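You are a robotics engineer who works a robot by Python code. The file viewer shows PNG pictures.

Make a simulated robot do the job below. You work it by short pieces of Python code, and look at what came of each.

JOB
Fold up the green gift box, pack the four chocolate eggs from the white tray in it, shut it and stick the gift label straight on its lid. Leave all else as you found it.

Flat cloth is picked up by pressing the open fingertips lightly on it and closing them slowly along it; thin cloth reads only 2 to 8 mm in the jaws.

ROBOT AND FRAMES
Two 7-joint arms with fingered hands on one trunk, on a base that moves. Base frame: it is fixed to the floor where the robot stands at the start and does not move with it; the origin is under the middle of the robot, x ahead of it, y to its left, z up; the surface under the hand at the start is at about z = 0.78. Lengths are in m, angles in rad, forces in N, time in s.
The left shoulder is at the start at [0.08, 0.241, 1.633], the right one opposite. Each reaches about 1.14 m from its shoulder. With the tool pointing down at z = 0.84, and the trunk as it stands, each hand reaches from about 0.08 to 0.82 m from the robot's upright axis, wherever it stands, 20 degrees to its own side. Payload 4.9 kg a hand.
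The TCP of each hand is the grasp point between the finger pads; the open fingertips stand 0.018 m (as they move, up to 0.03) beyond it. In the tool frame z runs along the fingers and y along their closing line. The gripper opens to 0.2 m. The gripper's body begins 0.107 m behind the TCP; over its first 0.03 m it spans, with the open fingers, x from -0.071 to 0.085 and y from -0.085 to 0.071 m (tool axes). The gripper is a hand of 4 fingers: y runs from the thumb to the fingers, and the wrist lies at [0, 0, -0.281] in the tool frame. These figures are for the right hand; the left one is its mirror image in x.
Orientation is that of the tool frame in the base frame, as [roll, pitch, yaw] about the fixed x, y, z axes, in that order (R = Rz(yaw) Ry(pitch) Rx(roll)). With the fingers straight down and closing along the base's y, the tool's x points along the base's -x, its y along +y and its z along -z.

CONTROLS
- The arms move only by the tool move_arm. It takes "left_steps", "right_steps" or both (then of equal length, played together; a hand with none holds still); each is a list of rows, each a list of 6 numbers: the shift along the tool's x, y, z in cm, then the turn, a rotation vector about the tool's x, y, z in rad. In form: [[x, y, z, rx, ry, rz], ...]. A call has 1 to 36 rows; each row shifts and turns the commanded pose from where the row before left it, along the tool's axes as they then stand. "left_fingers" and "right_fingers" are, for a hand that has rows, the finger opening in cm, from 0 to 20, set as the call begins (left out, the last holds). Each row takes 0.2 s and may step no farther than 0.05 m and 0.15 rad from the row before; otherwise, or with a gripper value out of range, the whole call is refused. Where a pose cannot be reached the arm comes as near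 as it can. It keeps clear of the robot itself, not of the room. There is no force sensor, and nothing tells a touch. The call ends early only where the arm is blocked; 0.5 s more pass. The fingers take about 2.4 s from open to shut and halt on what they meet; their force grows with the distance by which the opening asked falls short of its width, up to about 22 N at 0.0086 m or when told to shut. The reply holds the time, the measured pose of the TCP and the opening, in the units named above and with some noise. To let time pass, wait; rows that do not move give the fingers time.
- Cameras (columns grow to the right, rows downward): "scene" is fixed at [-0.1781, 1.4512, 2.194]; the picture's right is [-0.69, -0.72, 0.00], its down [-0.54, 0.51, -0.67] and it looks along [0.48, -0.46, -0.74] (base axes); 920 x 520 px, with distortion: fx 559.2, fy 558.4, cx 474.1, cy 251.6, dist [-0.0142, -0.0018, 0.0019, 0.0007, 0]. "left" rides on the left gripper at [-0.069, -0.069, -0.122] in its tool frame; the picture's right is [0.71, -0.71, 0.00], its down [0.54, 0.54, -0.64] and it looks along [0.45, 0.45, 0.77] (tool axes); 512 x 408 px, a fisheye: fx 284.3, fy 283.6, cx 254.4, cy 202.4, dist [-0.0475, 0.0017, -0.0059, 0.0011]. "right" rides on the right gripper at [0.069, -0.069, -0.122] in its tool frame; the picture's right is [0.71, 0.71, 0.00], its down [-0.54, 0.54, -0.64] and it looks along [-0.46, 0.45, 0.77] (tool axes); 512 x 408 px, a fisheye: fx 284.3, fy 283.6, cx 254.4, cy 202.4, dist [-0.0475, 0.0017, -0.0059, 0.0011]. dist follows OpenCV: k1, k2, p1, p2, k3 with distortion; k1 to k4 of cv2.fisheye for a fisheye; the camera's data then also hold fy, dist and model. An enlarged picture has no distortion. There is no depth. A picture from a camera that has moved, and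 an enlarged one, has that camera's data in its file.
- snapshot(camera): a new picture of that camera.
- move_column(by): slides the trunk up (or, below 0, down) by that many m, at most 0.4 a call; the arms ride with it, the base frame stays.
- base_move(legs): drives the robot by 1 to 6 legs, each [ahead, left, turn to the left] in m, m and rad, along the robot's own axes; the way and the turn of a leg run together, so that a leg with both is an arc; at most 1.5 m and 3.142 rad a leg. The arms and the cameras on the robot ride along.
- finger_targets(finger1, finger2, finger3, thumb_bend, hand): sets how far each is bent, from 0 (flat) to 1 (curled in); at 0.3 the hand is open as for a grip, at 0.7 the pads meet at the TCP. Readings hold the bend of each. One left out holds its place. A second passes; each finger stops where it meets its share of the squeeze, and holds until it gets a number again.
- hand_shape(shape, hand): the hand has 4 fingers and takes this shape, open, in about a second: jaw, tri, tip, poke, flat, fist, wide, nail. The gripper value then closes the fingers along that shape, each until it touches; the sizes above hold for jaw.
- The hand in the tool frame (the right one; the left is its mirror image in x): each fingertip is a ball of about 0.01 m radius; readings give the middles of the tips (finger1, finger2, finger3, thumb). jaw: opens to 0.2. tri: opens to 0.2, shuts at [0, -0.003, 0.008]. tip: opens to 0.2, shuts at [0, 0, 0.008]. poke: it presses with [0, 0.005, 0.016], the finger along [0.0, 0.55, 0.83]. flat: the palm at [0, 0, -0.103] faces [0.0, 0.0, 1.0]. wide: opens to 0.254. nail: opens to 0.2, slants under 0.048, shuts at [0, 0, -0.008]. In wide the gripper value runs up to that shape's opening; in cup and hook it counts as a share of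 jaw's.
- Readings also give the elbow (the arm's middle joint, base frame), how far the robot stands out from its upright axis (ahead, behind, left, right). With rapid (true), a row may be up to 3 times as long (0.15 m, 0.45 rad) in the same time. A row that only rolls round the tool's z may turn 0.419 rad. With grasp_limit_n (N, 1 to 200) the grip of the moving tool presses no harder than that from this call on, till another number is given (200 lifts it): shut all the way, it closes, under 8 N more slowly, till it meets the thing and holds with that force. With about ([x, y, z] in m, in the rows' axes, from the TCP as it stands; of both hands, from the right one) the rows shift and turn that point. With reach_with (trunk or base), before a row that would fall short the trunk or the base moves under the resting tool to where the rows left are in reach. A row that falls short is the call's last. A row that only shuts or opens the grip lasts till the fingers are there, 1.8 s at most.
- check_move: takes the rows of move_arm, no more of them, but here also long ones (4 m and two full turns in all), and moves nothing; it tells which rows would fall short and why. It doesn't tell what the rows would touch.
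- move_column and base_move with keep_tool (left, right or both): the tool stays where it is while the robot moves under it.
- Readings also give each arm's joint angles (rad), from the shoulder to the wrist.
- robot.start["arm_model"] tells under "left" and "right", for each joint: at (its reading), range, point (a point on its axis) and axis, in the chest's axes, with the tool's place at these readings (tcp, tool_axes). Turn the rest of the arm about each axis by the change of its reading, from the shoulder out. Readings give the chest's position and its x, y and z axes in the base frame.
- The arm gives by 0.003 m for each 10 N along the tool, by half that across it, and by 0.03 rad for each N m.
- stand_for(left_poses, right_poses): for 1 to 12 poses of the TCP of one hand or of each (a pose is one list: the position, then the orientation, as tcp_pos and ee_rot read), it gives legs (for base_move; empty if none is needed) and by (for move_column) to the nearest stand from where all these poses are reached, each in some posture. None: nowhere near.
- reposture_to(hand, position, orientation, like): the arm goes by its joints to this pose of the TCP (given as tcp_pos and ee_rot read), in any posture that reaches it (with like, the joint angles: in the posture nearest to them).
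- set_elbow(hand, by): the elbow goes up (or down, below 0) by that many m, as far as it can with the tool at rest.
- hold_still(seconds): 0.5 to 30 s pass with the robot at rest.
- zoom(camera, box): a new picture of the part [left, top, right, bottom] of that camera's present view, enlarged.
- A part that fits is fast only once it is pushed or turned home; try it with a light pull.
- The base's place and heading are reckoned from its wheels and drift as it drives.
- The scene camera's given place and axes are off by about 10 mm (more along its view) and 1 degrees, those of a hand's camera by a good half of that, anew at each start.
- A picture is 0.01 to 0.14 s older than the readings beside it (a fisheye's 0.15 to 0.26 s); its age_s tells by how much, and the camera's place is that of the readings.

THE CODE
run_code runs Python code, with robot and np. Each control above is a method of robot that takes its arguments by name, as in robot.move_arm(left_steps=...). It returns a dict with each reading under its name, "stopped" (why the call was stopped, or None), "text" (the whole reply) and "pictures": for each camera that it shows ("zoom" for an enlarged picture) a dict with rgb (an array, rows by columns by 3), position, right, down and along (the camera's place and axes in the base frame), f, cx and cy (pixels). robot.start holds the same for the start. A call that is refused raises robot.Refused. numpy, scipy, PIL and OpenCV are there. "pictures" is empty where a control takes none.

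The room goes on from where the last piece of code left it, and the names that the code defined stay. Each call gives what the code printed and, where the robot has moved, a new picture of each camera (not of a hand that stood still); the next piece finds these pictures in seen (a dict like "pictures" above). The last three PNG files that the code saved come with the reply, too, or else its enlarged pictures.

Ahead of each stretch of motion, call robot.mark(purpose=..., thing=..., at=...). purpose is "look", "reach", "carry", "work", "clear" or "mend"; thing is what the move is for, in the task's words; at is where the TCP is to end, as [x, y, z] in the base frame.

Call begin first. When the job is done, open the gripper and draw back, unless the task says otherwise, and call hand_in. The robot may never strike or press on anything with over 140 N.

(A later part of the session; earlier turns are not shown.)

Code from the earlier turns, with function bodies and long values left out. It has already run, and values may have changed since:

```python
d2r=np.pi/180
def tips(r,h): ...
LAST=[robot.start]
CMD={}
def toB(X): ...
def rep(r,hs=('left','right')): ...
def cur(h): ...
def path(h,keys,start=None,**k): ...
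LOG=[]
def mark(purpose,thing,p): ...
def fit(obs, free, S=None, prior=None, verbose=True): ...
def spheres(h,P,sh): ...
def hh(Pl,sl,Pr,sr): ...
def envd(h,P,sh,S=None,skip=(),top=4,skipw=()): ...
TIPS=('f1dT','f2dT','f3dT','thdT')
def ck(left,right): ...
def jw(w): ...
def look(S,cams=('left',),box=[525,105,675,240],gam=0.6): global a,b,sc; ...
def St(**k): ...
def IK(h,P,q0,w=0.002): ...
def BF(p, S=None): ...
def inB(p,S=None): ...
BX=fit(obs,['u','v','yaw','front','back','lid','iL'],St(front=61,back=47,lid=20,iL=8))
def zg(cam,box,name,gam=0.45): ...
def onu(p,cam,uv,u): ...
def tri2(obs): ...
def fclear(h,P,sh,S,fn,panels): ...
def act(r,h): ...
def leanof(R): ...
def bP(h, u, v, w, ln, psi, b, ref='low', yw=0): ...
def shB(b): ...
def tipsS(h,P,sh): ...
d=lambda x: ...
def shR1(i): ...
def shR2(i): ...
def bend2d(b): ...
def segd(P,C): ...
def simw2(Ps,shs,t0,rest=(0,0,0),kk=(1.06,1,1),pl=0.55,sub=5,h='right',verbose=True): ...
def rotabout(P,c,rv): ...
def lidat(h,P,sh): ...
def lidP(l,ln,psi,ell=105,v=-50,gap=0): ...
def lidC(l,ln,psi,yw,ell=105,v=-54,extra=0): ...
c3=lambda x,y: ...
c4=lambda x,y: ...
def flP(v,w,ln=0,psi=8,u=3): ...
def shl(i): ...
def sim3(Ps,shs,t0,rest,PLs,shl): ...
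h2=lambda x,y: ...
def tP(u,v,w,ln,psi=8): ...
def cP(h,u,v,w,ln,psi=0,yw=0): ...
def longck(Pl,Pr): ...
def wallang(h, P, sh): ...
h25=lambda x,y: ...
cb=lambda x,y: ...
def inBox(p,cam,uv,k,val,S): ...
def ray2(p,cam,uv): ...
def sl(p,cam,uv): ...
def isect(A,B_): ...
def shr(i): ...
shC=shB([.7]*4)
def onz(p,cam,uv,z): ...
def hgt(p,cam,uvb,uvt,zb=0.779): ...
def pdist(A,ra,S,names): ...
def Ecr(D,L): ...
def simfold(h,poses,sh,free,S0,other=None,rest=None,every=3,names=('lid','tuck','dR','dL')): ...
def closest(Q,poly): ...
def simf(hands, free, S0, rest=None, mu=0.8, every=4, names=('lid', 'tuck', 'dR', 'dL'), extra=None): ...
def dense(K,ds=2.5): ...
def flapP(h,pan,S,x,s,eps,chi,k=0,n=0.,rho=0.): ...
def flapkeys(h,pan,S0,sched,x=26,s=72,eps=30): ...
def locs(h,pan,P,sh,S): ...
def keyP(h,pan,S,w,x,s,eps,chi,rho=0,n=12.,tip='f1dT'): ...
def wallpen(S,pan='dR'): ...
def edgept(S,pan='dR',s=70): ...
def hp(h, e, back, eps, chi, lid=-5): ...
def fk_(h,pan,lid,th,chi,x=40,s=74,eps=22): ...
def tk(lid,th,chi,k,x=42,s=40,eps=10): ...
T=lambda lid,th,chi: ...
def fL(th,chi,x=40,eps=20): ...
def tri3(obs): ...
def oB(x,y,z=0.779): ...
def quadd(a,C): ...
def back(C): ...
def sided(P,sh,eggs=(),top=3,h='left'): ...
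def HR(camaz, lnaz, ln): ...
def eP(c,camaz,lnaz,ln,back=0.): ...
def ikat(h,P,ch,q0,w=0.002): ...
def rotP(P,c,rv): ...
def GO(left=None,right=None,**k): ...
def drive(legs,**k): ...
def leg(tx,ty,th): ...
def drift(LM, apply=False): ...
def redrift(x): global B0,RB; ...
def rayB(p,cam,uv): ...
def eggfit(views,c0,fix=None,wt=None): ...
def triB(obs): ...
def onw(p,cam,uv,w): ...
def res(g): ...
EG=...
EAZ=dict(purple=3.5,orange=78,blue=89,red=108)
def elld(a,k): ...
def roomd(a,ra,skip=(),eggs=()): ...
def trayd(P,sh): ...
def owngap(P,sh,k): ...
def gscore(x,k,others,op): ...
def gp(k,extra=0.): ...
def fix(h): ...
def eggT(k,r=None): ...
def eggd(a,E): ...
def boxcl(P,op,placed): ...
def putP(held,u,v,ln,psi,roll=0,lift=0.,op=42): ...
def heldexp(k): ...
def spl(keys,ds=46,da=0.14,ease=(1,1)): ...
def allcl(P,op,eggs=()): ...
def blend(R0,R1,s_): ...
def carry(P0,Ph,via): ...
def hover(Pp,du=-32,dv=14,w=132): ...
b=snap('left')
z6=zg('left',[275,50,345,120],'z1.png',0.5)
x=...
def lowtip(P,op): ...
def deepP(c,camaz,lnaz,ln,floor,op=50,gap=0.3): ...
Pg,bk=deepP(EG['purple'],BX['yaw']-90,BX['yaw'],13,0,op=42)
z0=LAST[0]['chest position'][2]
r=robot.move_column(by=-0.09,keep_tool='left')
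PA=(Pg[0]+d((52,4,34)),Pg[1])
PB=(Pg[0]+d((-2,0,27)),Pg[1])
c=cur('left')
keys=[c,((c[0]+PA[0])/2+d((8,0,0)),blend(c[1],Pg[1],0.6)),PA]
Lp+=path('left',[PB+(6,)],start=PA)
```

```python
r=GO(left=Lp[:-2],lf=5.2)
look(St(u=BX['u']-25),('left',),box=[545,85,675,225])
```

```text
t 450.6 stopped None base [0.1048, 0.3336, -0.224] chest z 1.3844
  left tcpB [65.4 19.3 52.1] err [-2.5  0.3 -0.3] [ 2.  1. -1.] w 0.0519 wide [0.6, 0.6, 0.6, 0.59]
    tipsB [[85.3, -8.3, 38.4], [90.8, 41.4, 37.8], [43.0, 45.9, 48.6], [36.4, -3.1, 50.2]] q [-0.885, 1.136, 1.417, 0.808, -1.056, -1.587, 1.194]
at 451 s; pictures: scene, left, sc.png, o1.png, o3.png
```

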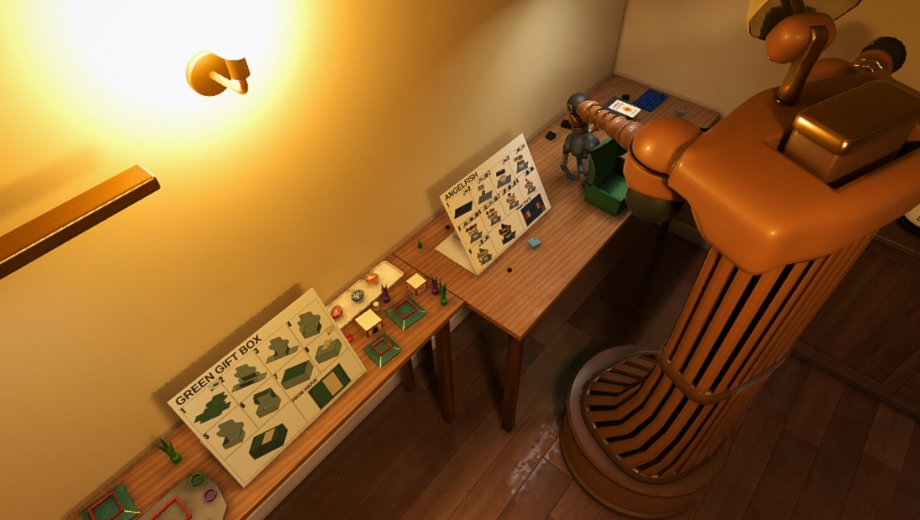

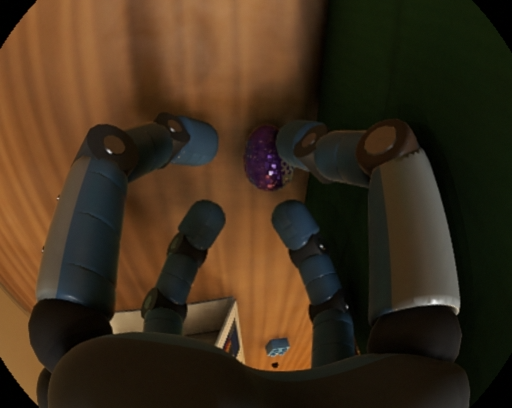

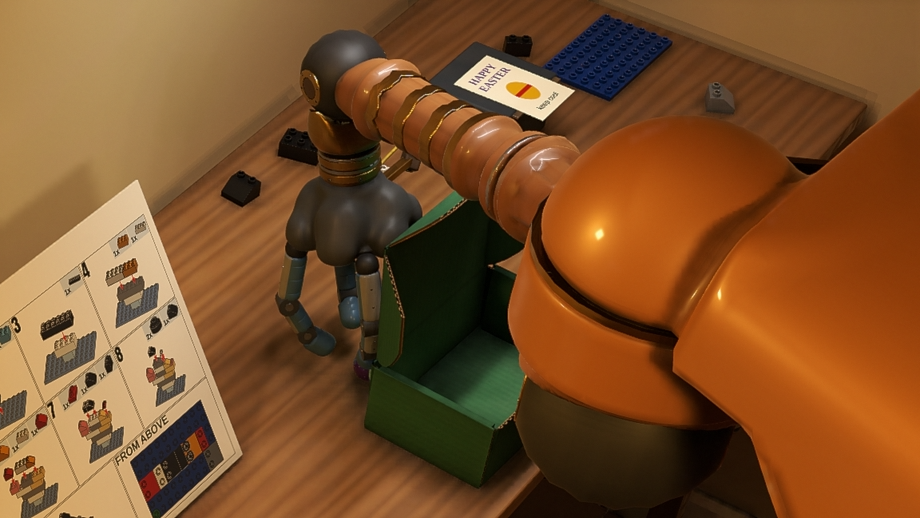

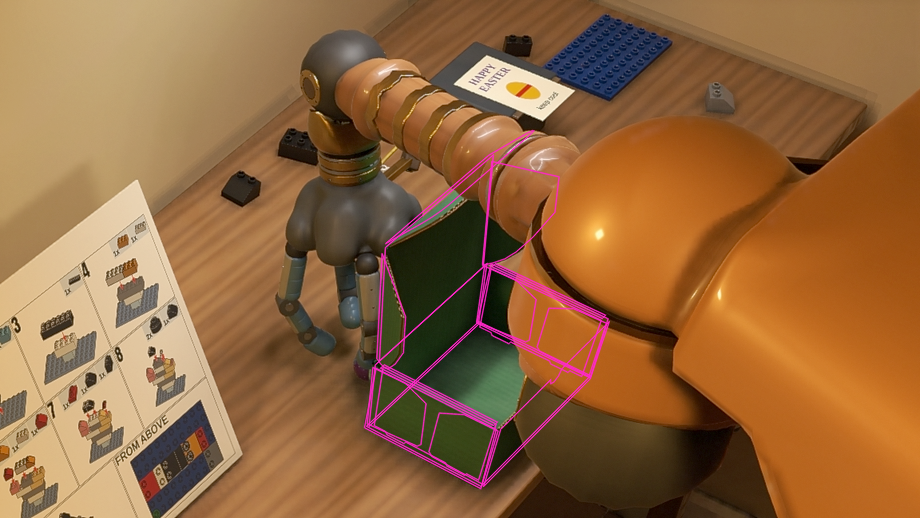

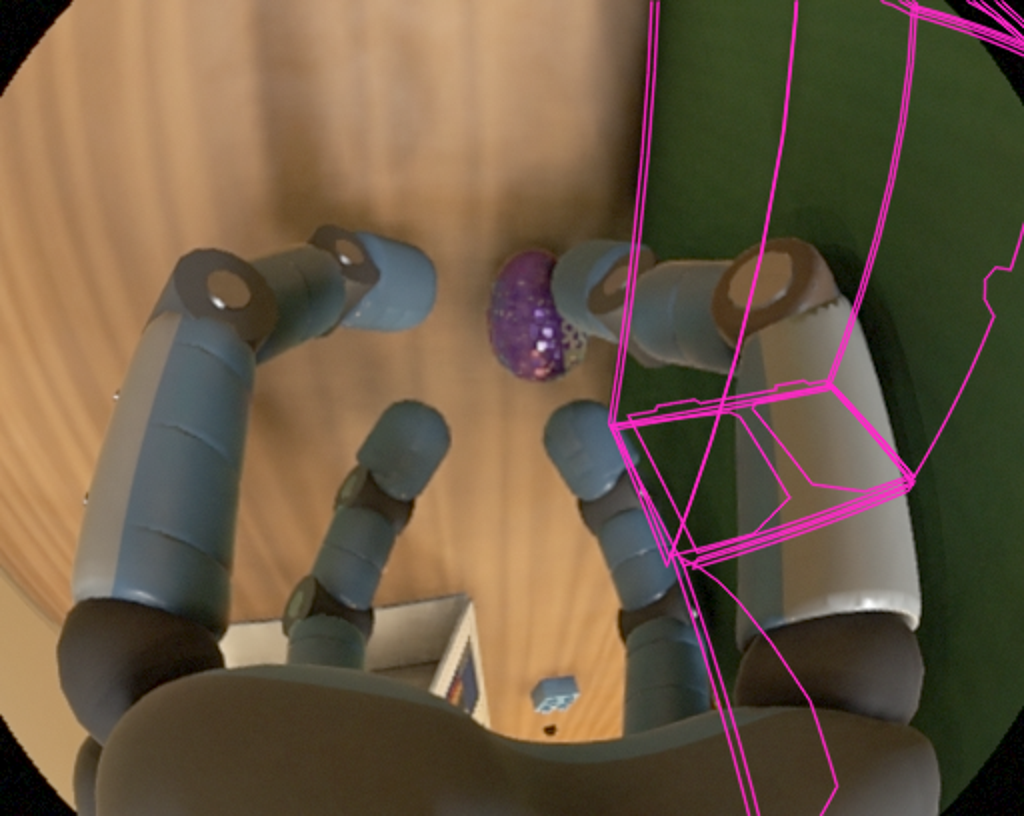

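```python
print(onw(b,'left',(268.5,158),17.3),EG['purple'])
e_=onw(b,'left',(268.5,158),17.3); EG['purple']=(e_*0.7+EG['purple']*0.3)
Pg,bk=deepP(EG['purple'],BX['yaw']-90,BX['yaw'],13,0,op=52,gap=0.6); fix('left')
PB=(Pg[0]+d((-3,0,27)),Pg[1])
r=GO(left=path('left',[PB+(3,),(Pg[0]+d((0,0,19)),Pg[1],1),(Pg[0]+[0,0,2.0],Pg[1],2)]))
look(St(u=BX['u']-43),('left',),box=[545,85,675,225]); print(onw(b,'left',(250,190),17.3))
```

```text
[45.3 18.8 17.3] [50.51721921 19.51849109 17.29721924]
t 452.2 stopped None base [0.1048, 0.3336, -0.224] chest z 1.3823
  left tcpB [50.  18.7 25.5] err [ 1.5 -0.1 -0.6] [4. 2. 1.] w 0.0519 wide [0.6, 0.6, 0.6, 0.59]
    tipsB [[69.9, -8.7, 11.8], [74.9, 40.9, 12.2], [27.5, 45.4, 22.0], [21.0, -3.7, 23.5]] q [-0.911, 1.121, 1.457, 0.812, -1.07, -1.552, 1.199]
[47.8 21.7 17.3]
at 452 s; pictures: scene, left, sc.png, o1.png, o3.png
```

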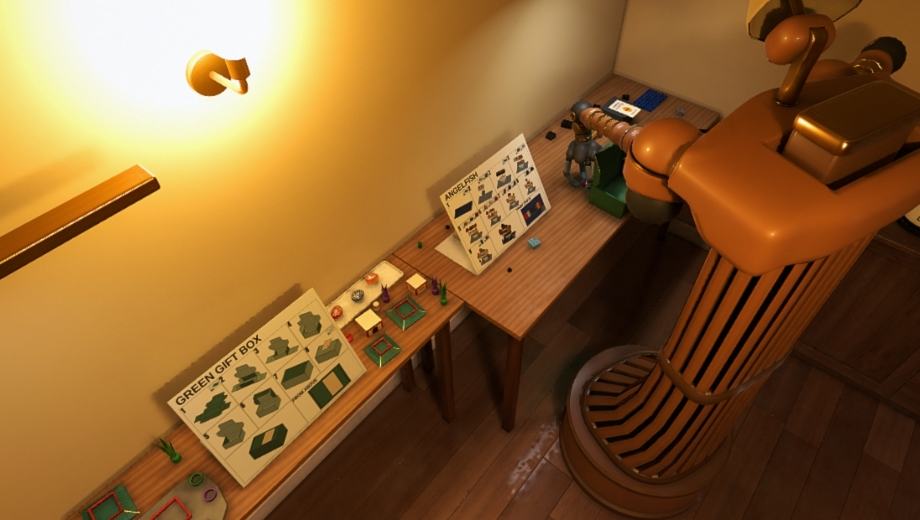

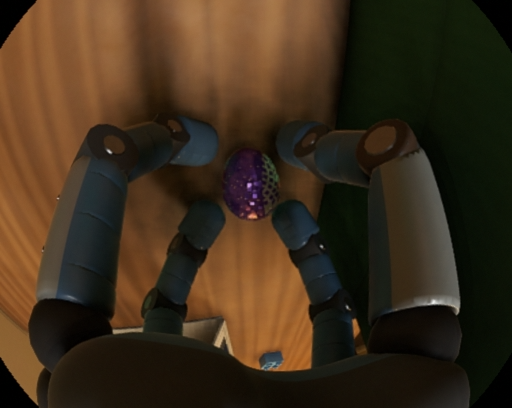

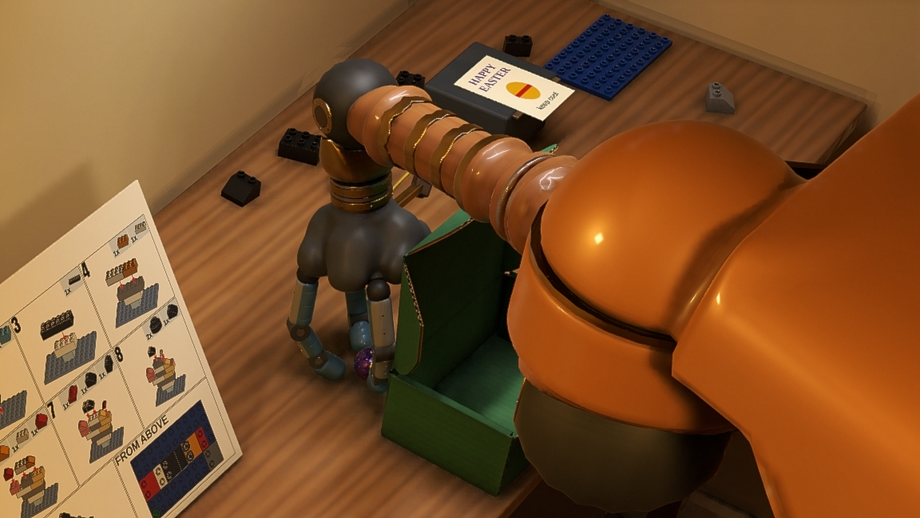

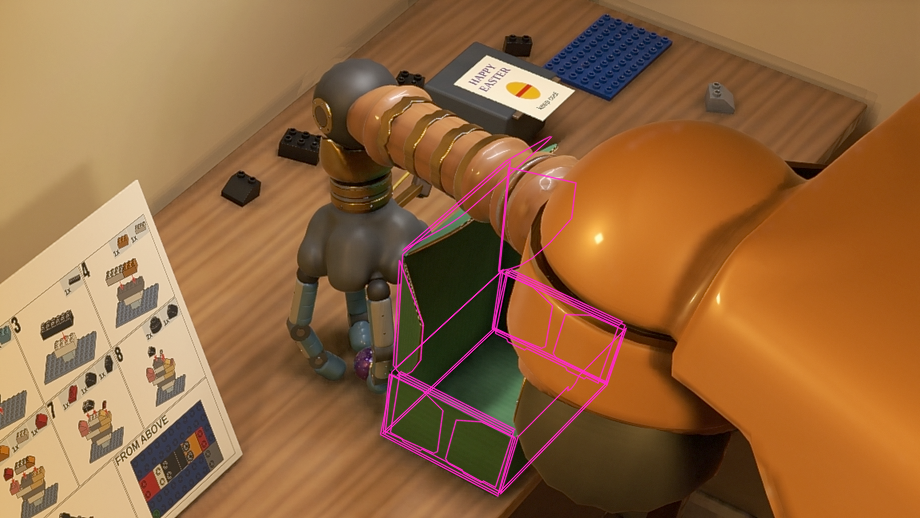

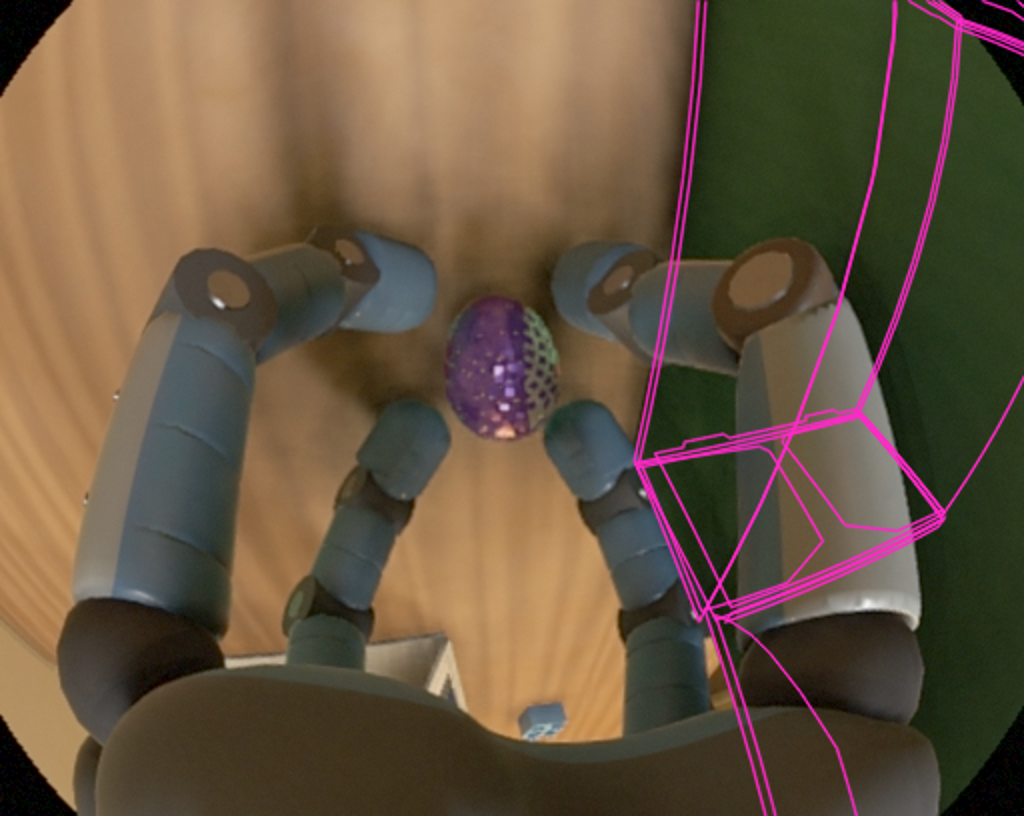

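```python
c=cur('left'); Pd=(c[0]+[0,0,-2.8],c[1])
r=GO(left=[(c[0]+[0,0,-1.2],c[1]),Pd,Pd],lf=3.0,grasp_limit_n=8)
z=zg('left',[190,120,320,250],'z1.png',0.55); print(np.round(np.array(r['left_fingertips'])*1000,1))
```

```text
t 453.2 stopped None base [0.1048, 0.3337, -0.224] chest z 1.3823
  left tcpB [50.4 17.4 24.6] err [ 1.9 -1.5  1.3] [ 4. -1.  1.] w 0.0369 wide [0.63, 0.64, 0.63, 0.63]
    tipsB [[65.6, -3.2, 13.5], [70.1, 34.8, 12.2], [30.9, 40.7, 21.3], [29.2, 0.7, 20.8]] q [-0.911, 1.117, 1.457, 0.808, -1.068, -1.545, 1.201]
[[-27.    0.4   6.9]
 [ -0.4  27.9   8.2]
 [ 29.4   0.3   8.2]
 [ -0.7 -26.    7.9]]
at 453 s; pictures: scene, left, z1.png
```

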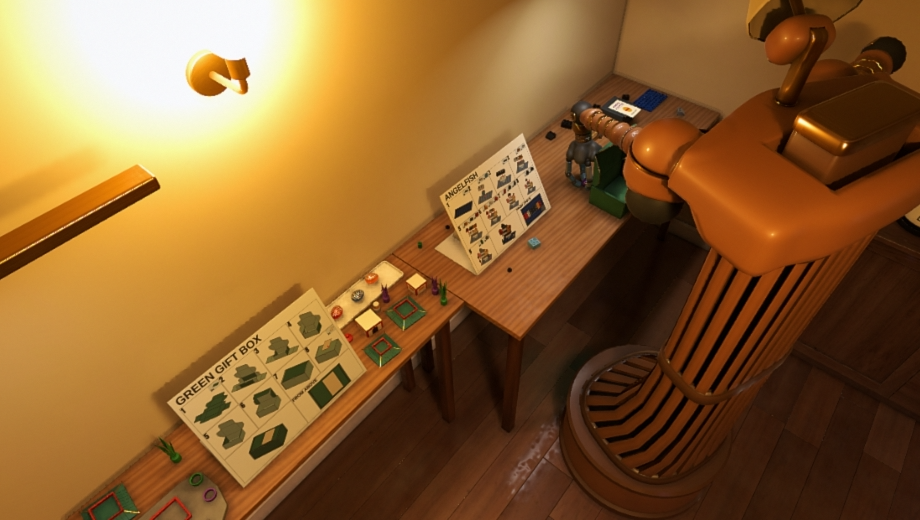

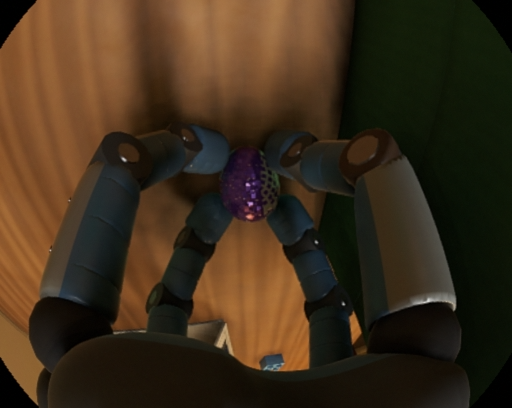

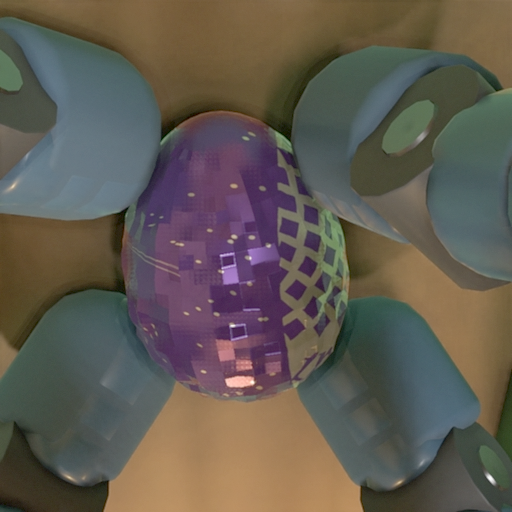

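```python
HELD=eggT('purple'); print(HELD)
fix('left'); c=cur('left'); P1=(c[0]+d((10,4,22)),c[1])
mark('carry','purple chocolate egg into the gift box',BF((7,-66,28),St(u=-84)))
r=GO(left=path('left',[P1+(2,)]))
z=zg('left',[190,120,320,250],'z1.png',0.55); print(np.round(np.array(r['left_fingertips'])*1000,1))
s3=zg('scene',[575,120,660,220],'z2.png',0.6); a=zg('right',[230,110,480,400],'z3.png',0.45)
```

```text
(array([0.325     , 0.65      , 7.94233011]), array([0.77063446, 0.63675874, 0.02570663]))
t 454.2 stopped None base [0.1048, 0.3336, -0.224] chest z 1.3823
  left tcpB [59.2 21.7 45.9] err [-1.6  1.4 -0.7] [-2.  4.  2.] w 0.0378 wide [0.63, 0.64, 0.63, 0.62]
    tipsB [[74.4, 1.1, 34.7], [77.4, 38.8, 33.8], [39.7, 44.9, 42.6], [37.5, 4.4, 43.6]] q [-0.911, 1.134, 1.443, 0.843, -1.07, -1.583, 1.178]
[[-27.    0.4   6.9]
 [  0.3  26.6   8.1]
 [ 29.4   0.3   8.2]
 [ -0.5 -27.    6.7]]
at 454 s; pictures: scene, left, z1.png, z2.png, z3.png
```

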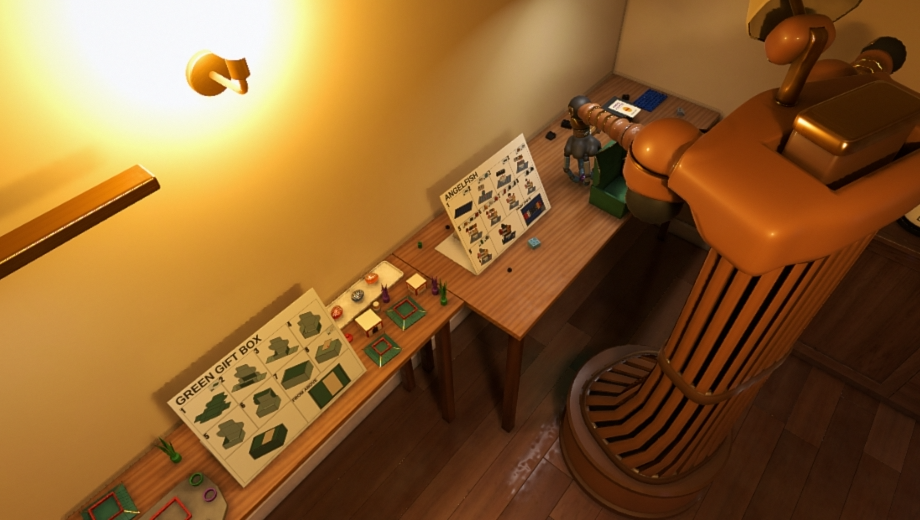

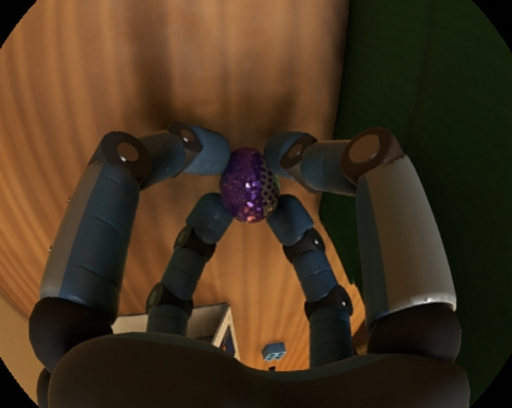

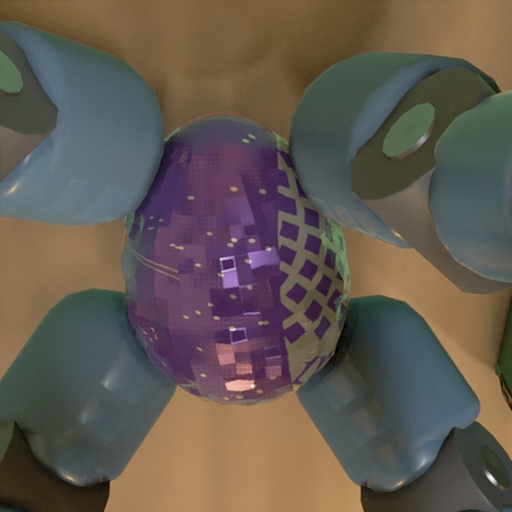

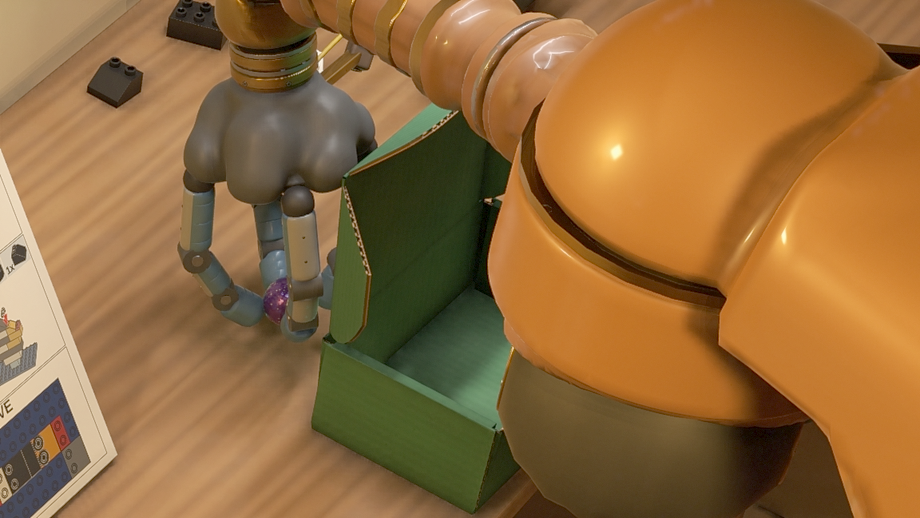

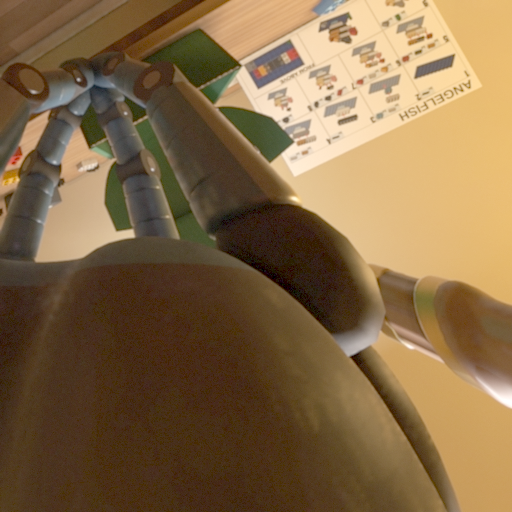

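```python
obs=[('scene',s3,(312,428),'oL',(67.5,108,-1.5)),('scene',s3,(473,515),'oL',(-67.5,108,-1.5)),('scene',s3,(499,430),'front',(-143.5,105,0)),('scene',s3,(324,342),'oL',(67.5,186.5,-1.5)),('scene',s3,(484,201),'oR',(67.5,-186.5,0)),
('scene',s3,(344,177),'lid',(276,97.5,0)),('scene',s3,(369,275),'dL',(243,166.5,0)),
('right',a,(200,28),'oL',(-67.5,108,-1.5)),('right',a,(240,63),'front',(-143.5,105,0)),('right',a,(294,142),'dL',(243,166.5,1.5)),('right',a,(275,119),'dL',(202,166.5,1.5)),('right',a,(109,229),'dR',(243,-166.5,1.5))]
S1=fit(obs,['u','v','yaw','lid','dL'],St(u=-84)); BX.update(S1)
Pp,dr,tilt,az=putP(HELD,7,-66,28,7,0); print(dr,tilt,az,boxcl(Pp,44,[]))
Ph=hover(Pp,du=-36,dv=22,w=128); c=cur('left'); Rv0=HR(-105,60,8)
keys=[c,(np.array([66,120,62.]),blend(c[1],Rv0,.5)),(np.array([20,208,95.]),Rv0),(np.array([-70,222,130.]),blend(Rv0,Ph[1],.25)),(np.array([-135,130,150.]),blend(Rv0,Ph[1],.65)),(np.array([-135,20,142.]),blend(Rv0,Ph[1],.95)),Ph]
Lp=spl(keys); PR=act(LAST[0],'right'); print(len(Lp),[allcl(P,38) for P in Lp]); print(ck(Lp,None),[hh(P,jw(38),PR,shC)[0] for P in Lp[-6:]])
q=LAST[0]['left_joint angles']; print(IK('left',Pp,q),IK('left',Pp,[-0.5,0.4,-0.2,1.3,0.3,-1.3,0.3]))
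```

```text
{'u': -84.9, 'v': -3.2, 'yaw': -7.1, 'lid': -0.7, 'dL': 48.8} res [2.  0.7 0.4 2.1 5.9 1.  1.  2.2 4.5 1.2 5.9 9.8]
7.804685267907228 3.1323264415814824 -3.021491892042871 [(-0.5, 'f1m', 'iR'), (2.2, 'f2m', 'sR')]
19 [(14.4, 'thp', 'lid'), (9.8, 'palm', 'lid'), (1.3, 'thp', 'lid'), (11.6, 'thp', 'dL'), (13.7, 'cam', 'lid'), (33.4, 'cam', 'dL'), (36.7, 'f1p', 'dL'), (14.8, 'f1p', 'dL'), (32.0, 'f1p', 'dL'), (52.0, 'f1m', 'dL'), (42.7, 'f2m', 'dL'), (28.4, 'f2m', 'dL'), (32.6, 'f2p', 'dL'), (44.3, 'f3dT', 'sL'), (41.2, 'f3dT', 'sL'), (38.4, 'thdT', 'front'), (29.8, 'palm', 'tuck'), (18.7, 'palm', 'tuck'), (12.3, 'palm', 'tuck')]
every row is in reach [127.5, 104.5, 84.3, 67.2, 65.7, 69.1]
(array([-1.42,  0.59,  1.08,  1.46, -0.2 , -1.36, -0.17]), np.float64(0.0), np.float64(0.0), array([-381.,  373.,  244.])) (array([-0.54,  0.4 , -0.25,  1.46,  0.21, -1.36,  0.32]), np.float64(0.0), np.float64(0.0), array([-230.,  456.,  207.]))
at 454 s; pictures: scene
```

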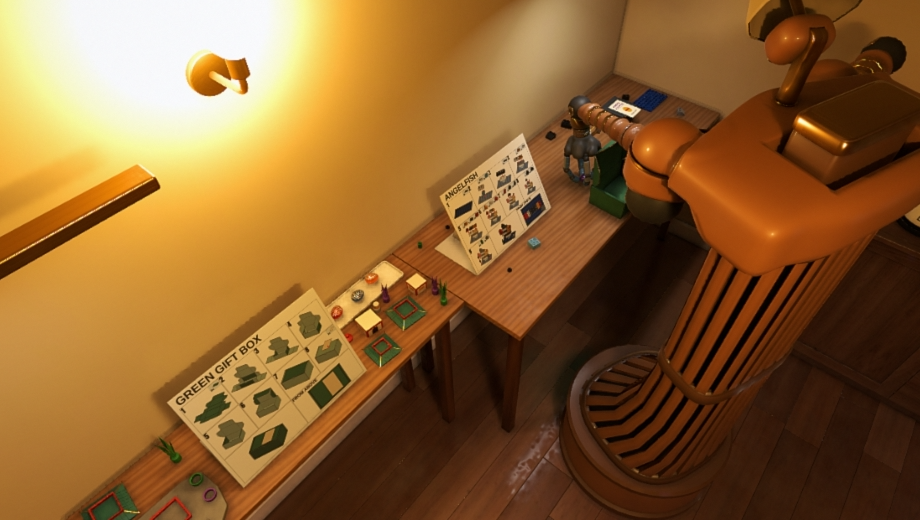

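```python
Pp,dr,tilt,az=putP(HELD,7,-59,23,7,0); print(dr,boxcl(Pp,44,[]))
Ph=hover(Pp,du=-38,dv=22,w=128)
keys=[c,(np.array([80,125,66.]),blend(c[1],Rv0,.5)),(np.array([42,215,100.]),Rv0),(np.array([-65,238,135.]),blend(Rv0,Ph[1],.25)),(np.array([-138,135,150.]),blend(Rv0,Ph[1],.65)),(np.array([-136,20,142.]),blend(Rv0,Ph[1],.95)),Ph]
Lp=spl(keys); print(len(Lp),[allcl(P,38)[0] for P in Lp])
r=GO(left=Lp[:8]); z=zg('left',[190,120,320,250],'z1.png',0.55)
assert r['left_grip_width']>0.0355
r=GO(left=Lp[8:])
look(BX,('left',),box=[545,85,675,225])
```

```text
6.070081589816059 [(3.4, 'f1m', 'iR'), (4.4, 'f3p', 'back')]
18 [19.0, 20.0, 14.6, 5.3, 30.5, 47.6, 49.6, 30.7, 44.5, 62.2, 42.4, 30.7, 42.6, 42.1, 41.4, 33.3, 21.3, 13.7]
t 456.8 stopped None base [0.1048, 0.3337, -0.224] chest z 1.3828
  left tcpB [-57.1 240.  130.8] err [-3.7  2.5 -1.3] [-4.  1.  1.] w 0.0374 wide [0.63, 0.64, 0.63, 0.62]
    tipsB [[-51.2, 212.9, 128.3], [-31.2, 244.4, 121.7], [-62.9, 266.6, 118.2], [-83.5, 232.9, 125.4]] q [-1.576, 1.054, 1.763, 2.136, -0.866, -1.721, 0.113]
t 459.4 stopped None base [0.1048, 0.3337, -0.224] chest z 1.3824
  left tcpB [-124.6  -30.7  127.5] err [-3.1  1.9 -0.5] [3. 4. 2.] w 0.0374 wide [0.63, 0.64, 0.63, 0.62]
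    tipsB [[-145.8, -48.7, 126.5], [-108.3, -53.1, 129.5], [-100.5, -18.0, 114.8], [-140.4, -13.9, 111.9]] q [-1.667, 0.941, 1.477, 1.721, -0.614, -1.482, -0.435]
at 459 s; pictures: scene, left, sc.png, o1.png, o3.png
```

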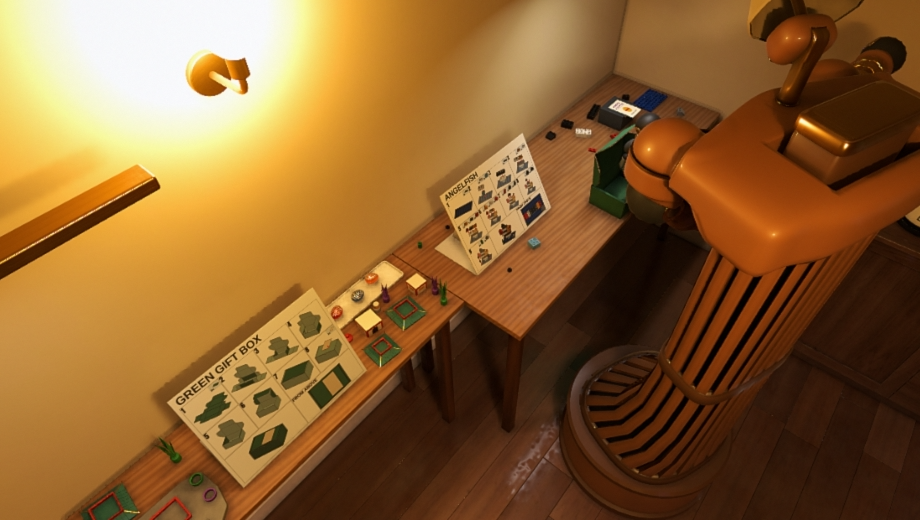

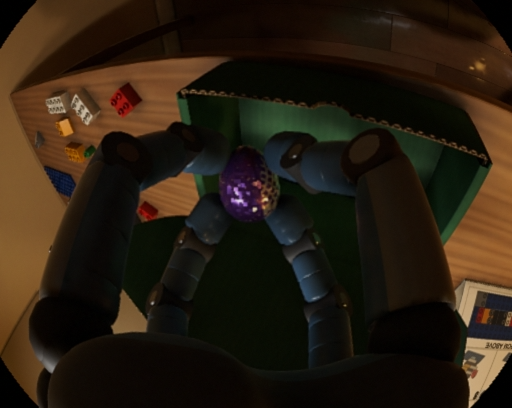

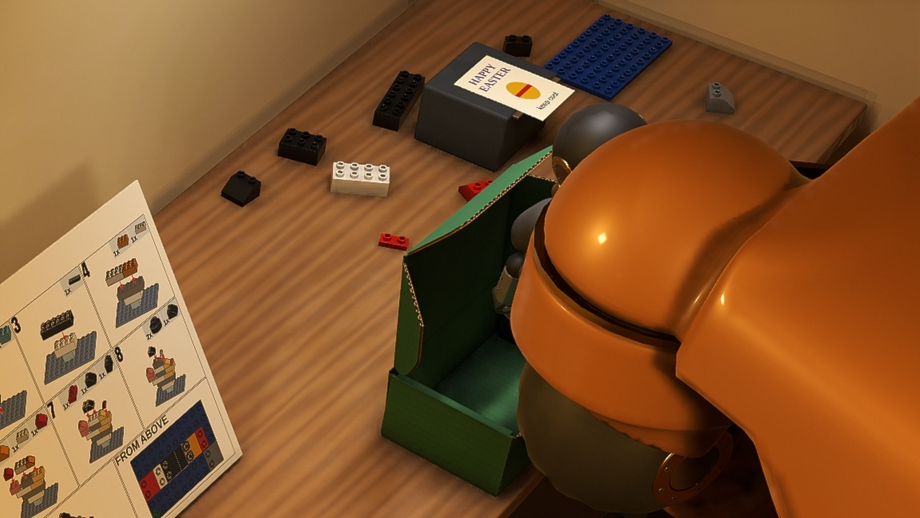

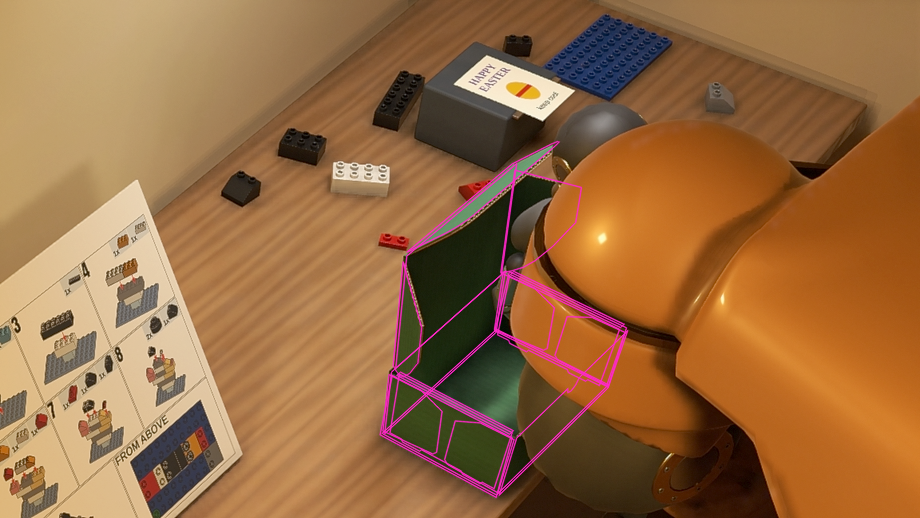

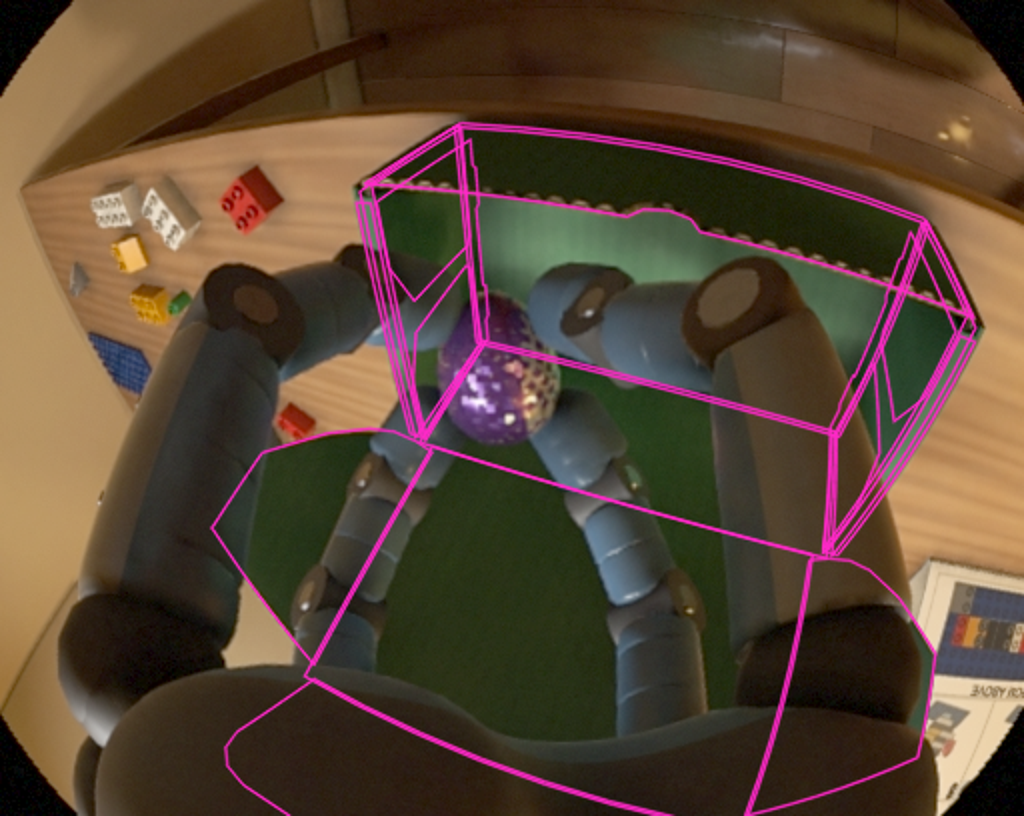

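```python
def descent(Pp,Ph):
    q=inB(Pp[0]); dv=(inB(Ph[0])-q)[1]
    return [(BF((q[0]-15,q[1]+dv*0.6,96)),Pp[1]),(BF((q[0]-3,q[1]+dv*0.25,62)),Pp[1]),(Pp[0]+[0,0,10],Pp[1]),Pp]
fix('left'); Dn=descent(Pp,Ph); Lp=path('left',[Dn[0]+(2,),Dn[1]+(2,),Dn[2]+(1,),Dn[3]+(1,)])
print([boxcl(P,38,[])[0] for P in Lp],[boxcl(P,45,[])[0] for P in Lp])
r=GO(left=Lp)
print(inB(toB(tips(r,'left'))*1000).round(1))
look(BX,('left',),box=[545,85,675,225])
```

```text
[(10.9, 'palm', 'tuck'), (11.5, 'palm', 'tuck'), (9.2, 'thm', 'front'), (5.1, 'thp', 'front'), (4.9, 'f1m', 'iR'), (4.9, 'f1m', 'iR')] [(10.9, 'palm', 'tuck'), (11.5, 'palm', 'tuck'), (7.3, 'thm', 'front'), (3.1, 'thp', 'front'), (3.1, 'f1m', 'iR'), (3.1, 'f1m', 'iR')]
t 461.9 stopped None base [0.1048, 0.3337, -0.224] chest z 1.3819
  left tcpB [-85.  -58.6  32.1] err [ 1.5  0.5 -1.4] [-6. -5.  0.] w 0.0374 wide [0.63, 0.64, 0.63, 0.62]
    tipsB [[-106.2, -76.6, 31.0], [-68.7, -81.0, 34.4], [-60.8, -46.1, 19.5], [-100.6, -42.0, 16.2]] q [-1.531, 0.878, 1.484, 1.456, -0.539, -1.285, -0.424]
[[-12.  -75.5  31. ]
 [ 25.8 -75.2  34.4]
 [ 29.3 -39.5  19.5]
 [-10.7 -40.4  16.2]]
at 462 s; pictures: scene, left, sc.png, o1.png, o3.png
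```

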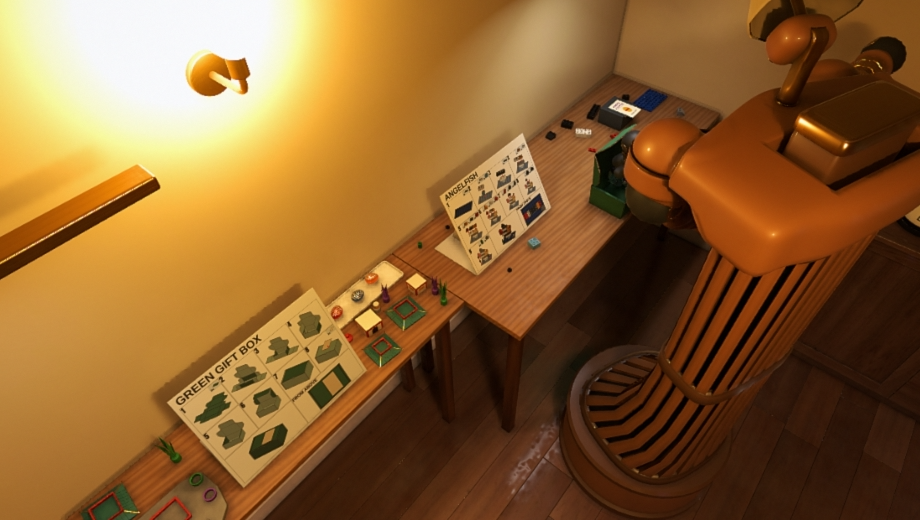

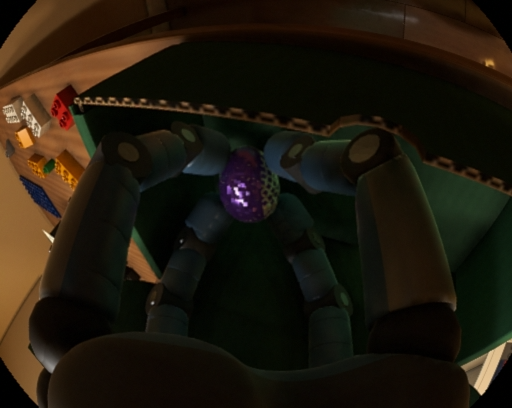

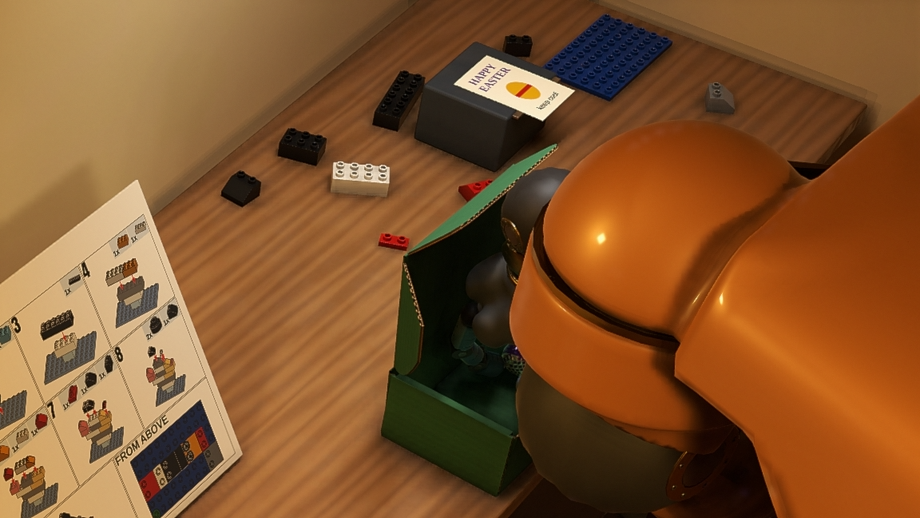

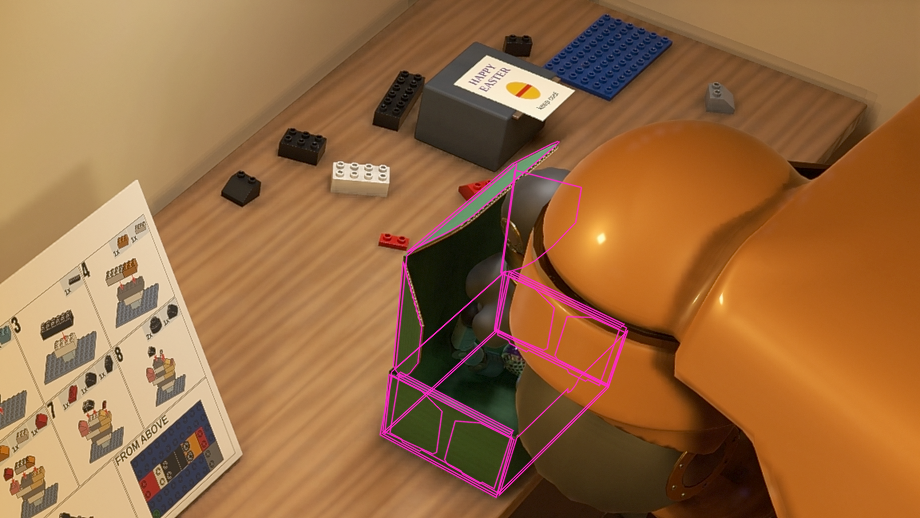

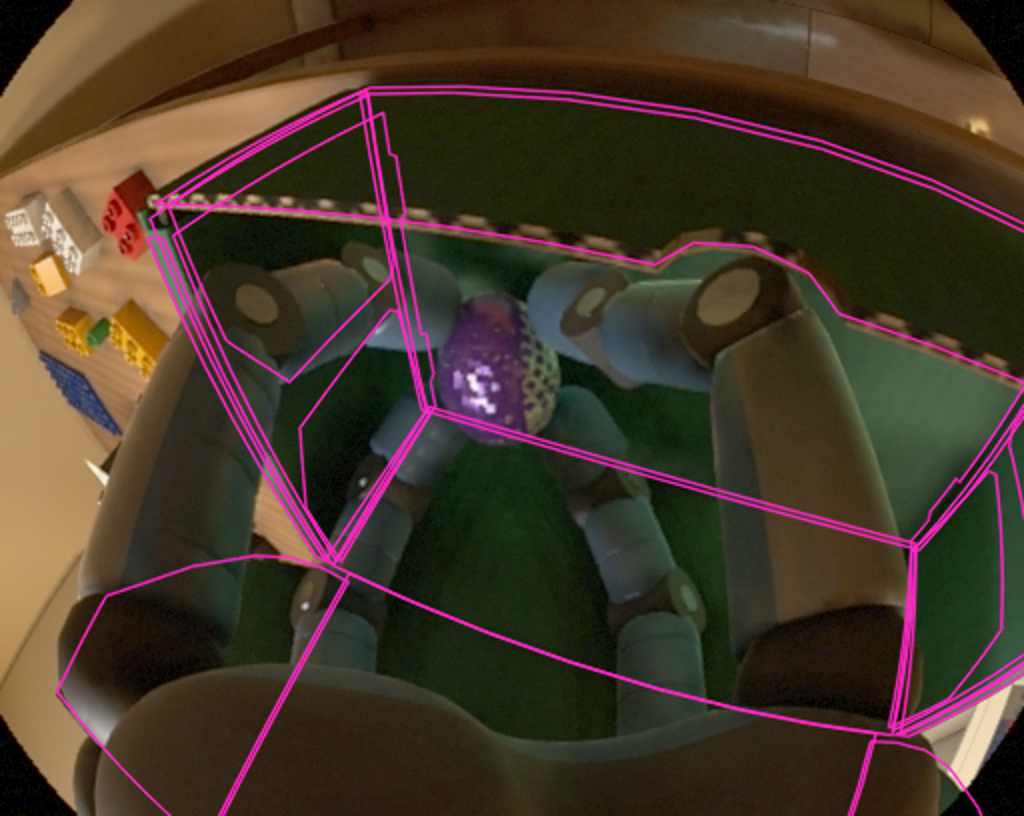

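```python
mark('clear','purple chocolate egg',Ph[0])
Up=path('left',[Pp+(2,),(Pp[0]+d((0,2,14)),Pp[1],1),Dn[1]+(1,),Dn[0]+(1,),Ph+(1,)])
r=GO(left=Up,lf=4.5)
look(BX,('left',),box=[545,85,675,225]); se=zg('scene',[325,255,410,330],'z3.png',0.8)
```

```text
t 464.2 stopped None base [0.1047, 0.3337, -0.224] chest z 1.3833
  left tcpB [-119.3  -31.5  127.7] err [ 2.1  1.1 -0.3] [-11.  -8.   2.] w 0.0444 wide [0.61, 0.61, 0.61, 0.61]
    tipsB [[-144.7, -52.9, 126.9], [-100.2, -58.3, 132.4], [-93.2, -16.9, 114.5], [-137.8, -11.6, 108.3]] q [-1.663, 0.935, 1.478, 1.721, -0.606, -1.468, -0.443]
at 464 s; pictures: scene, left, o1.png, o3.png, z3.png
```

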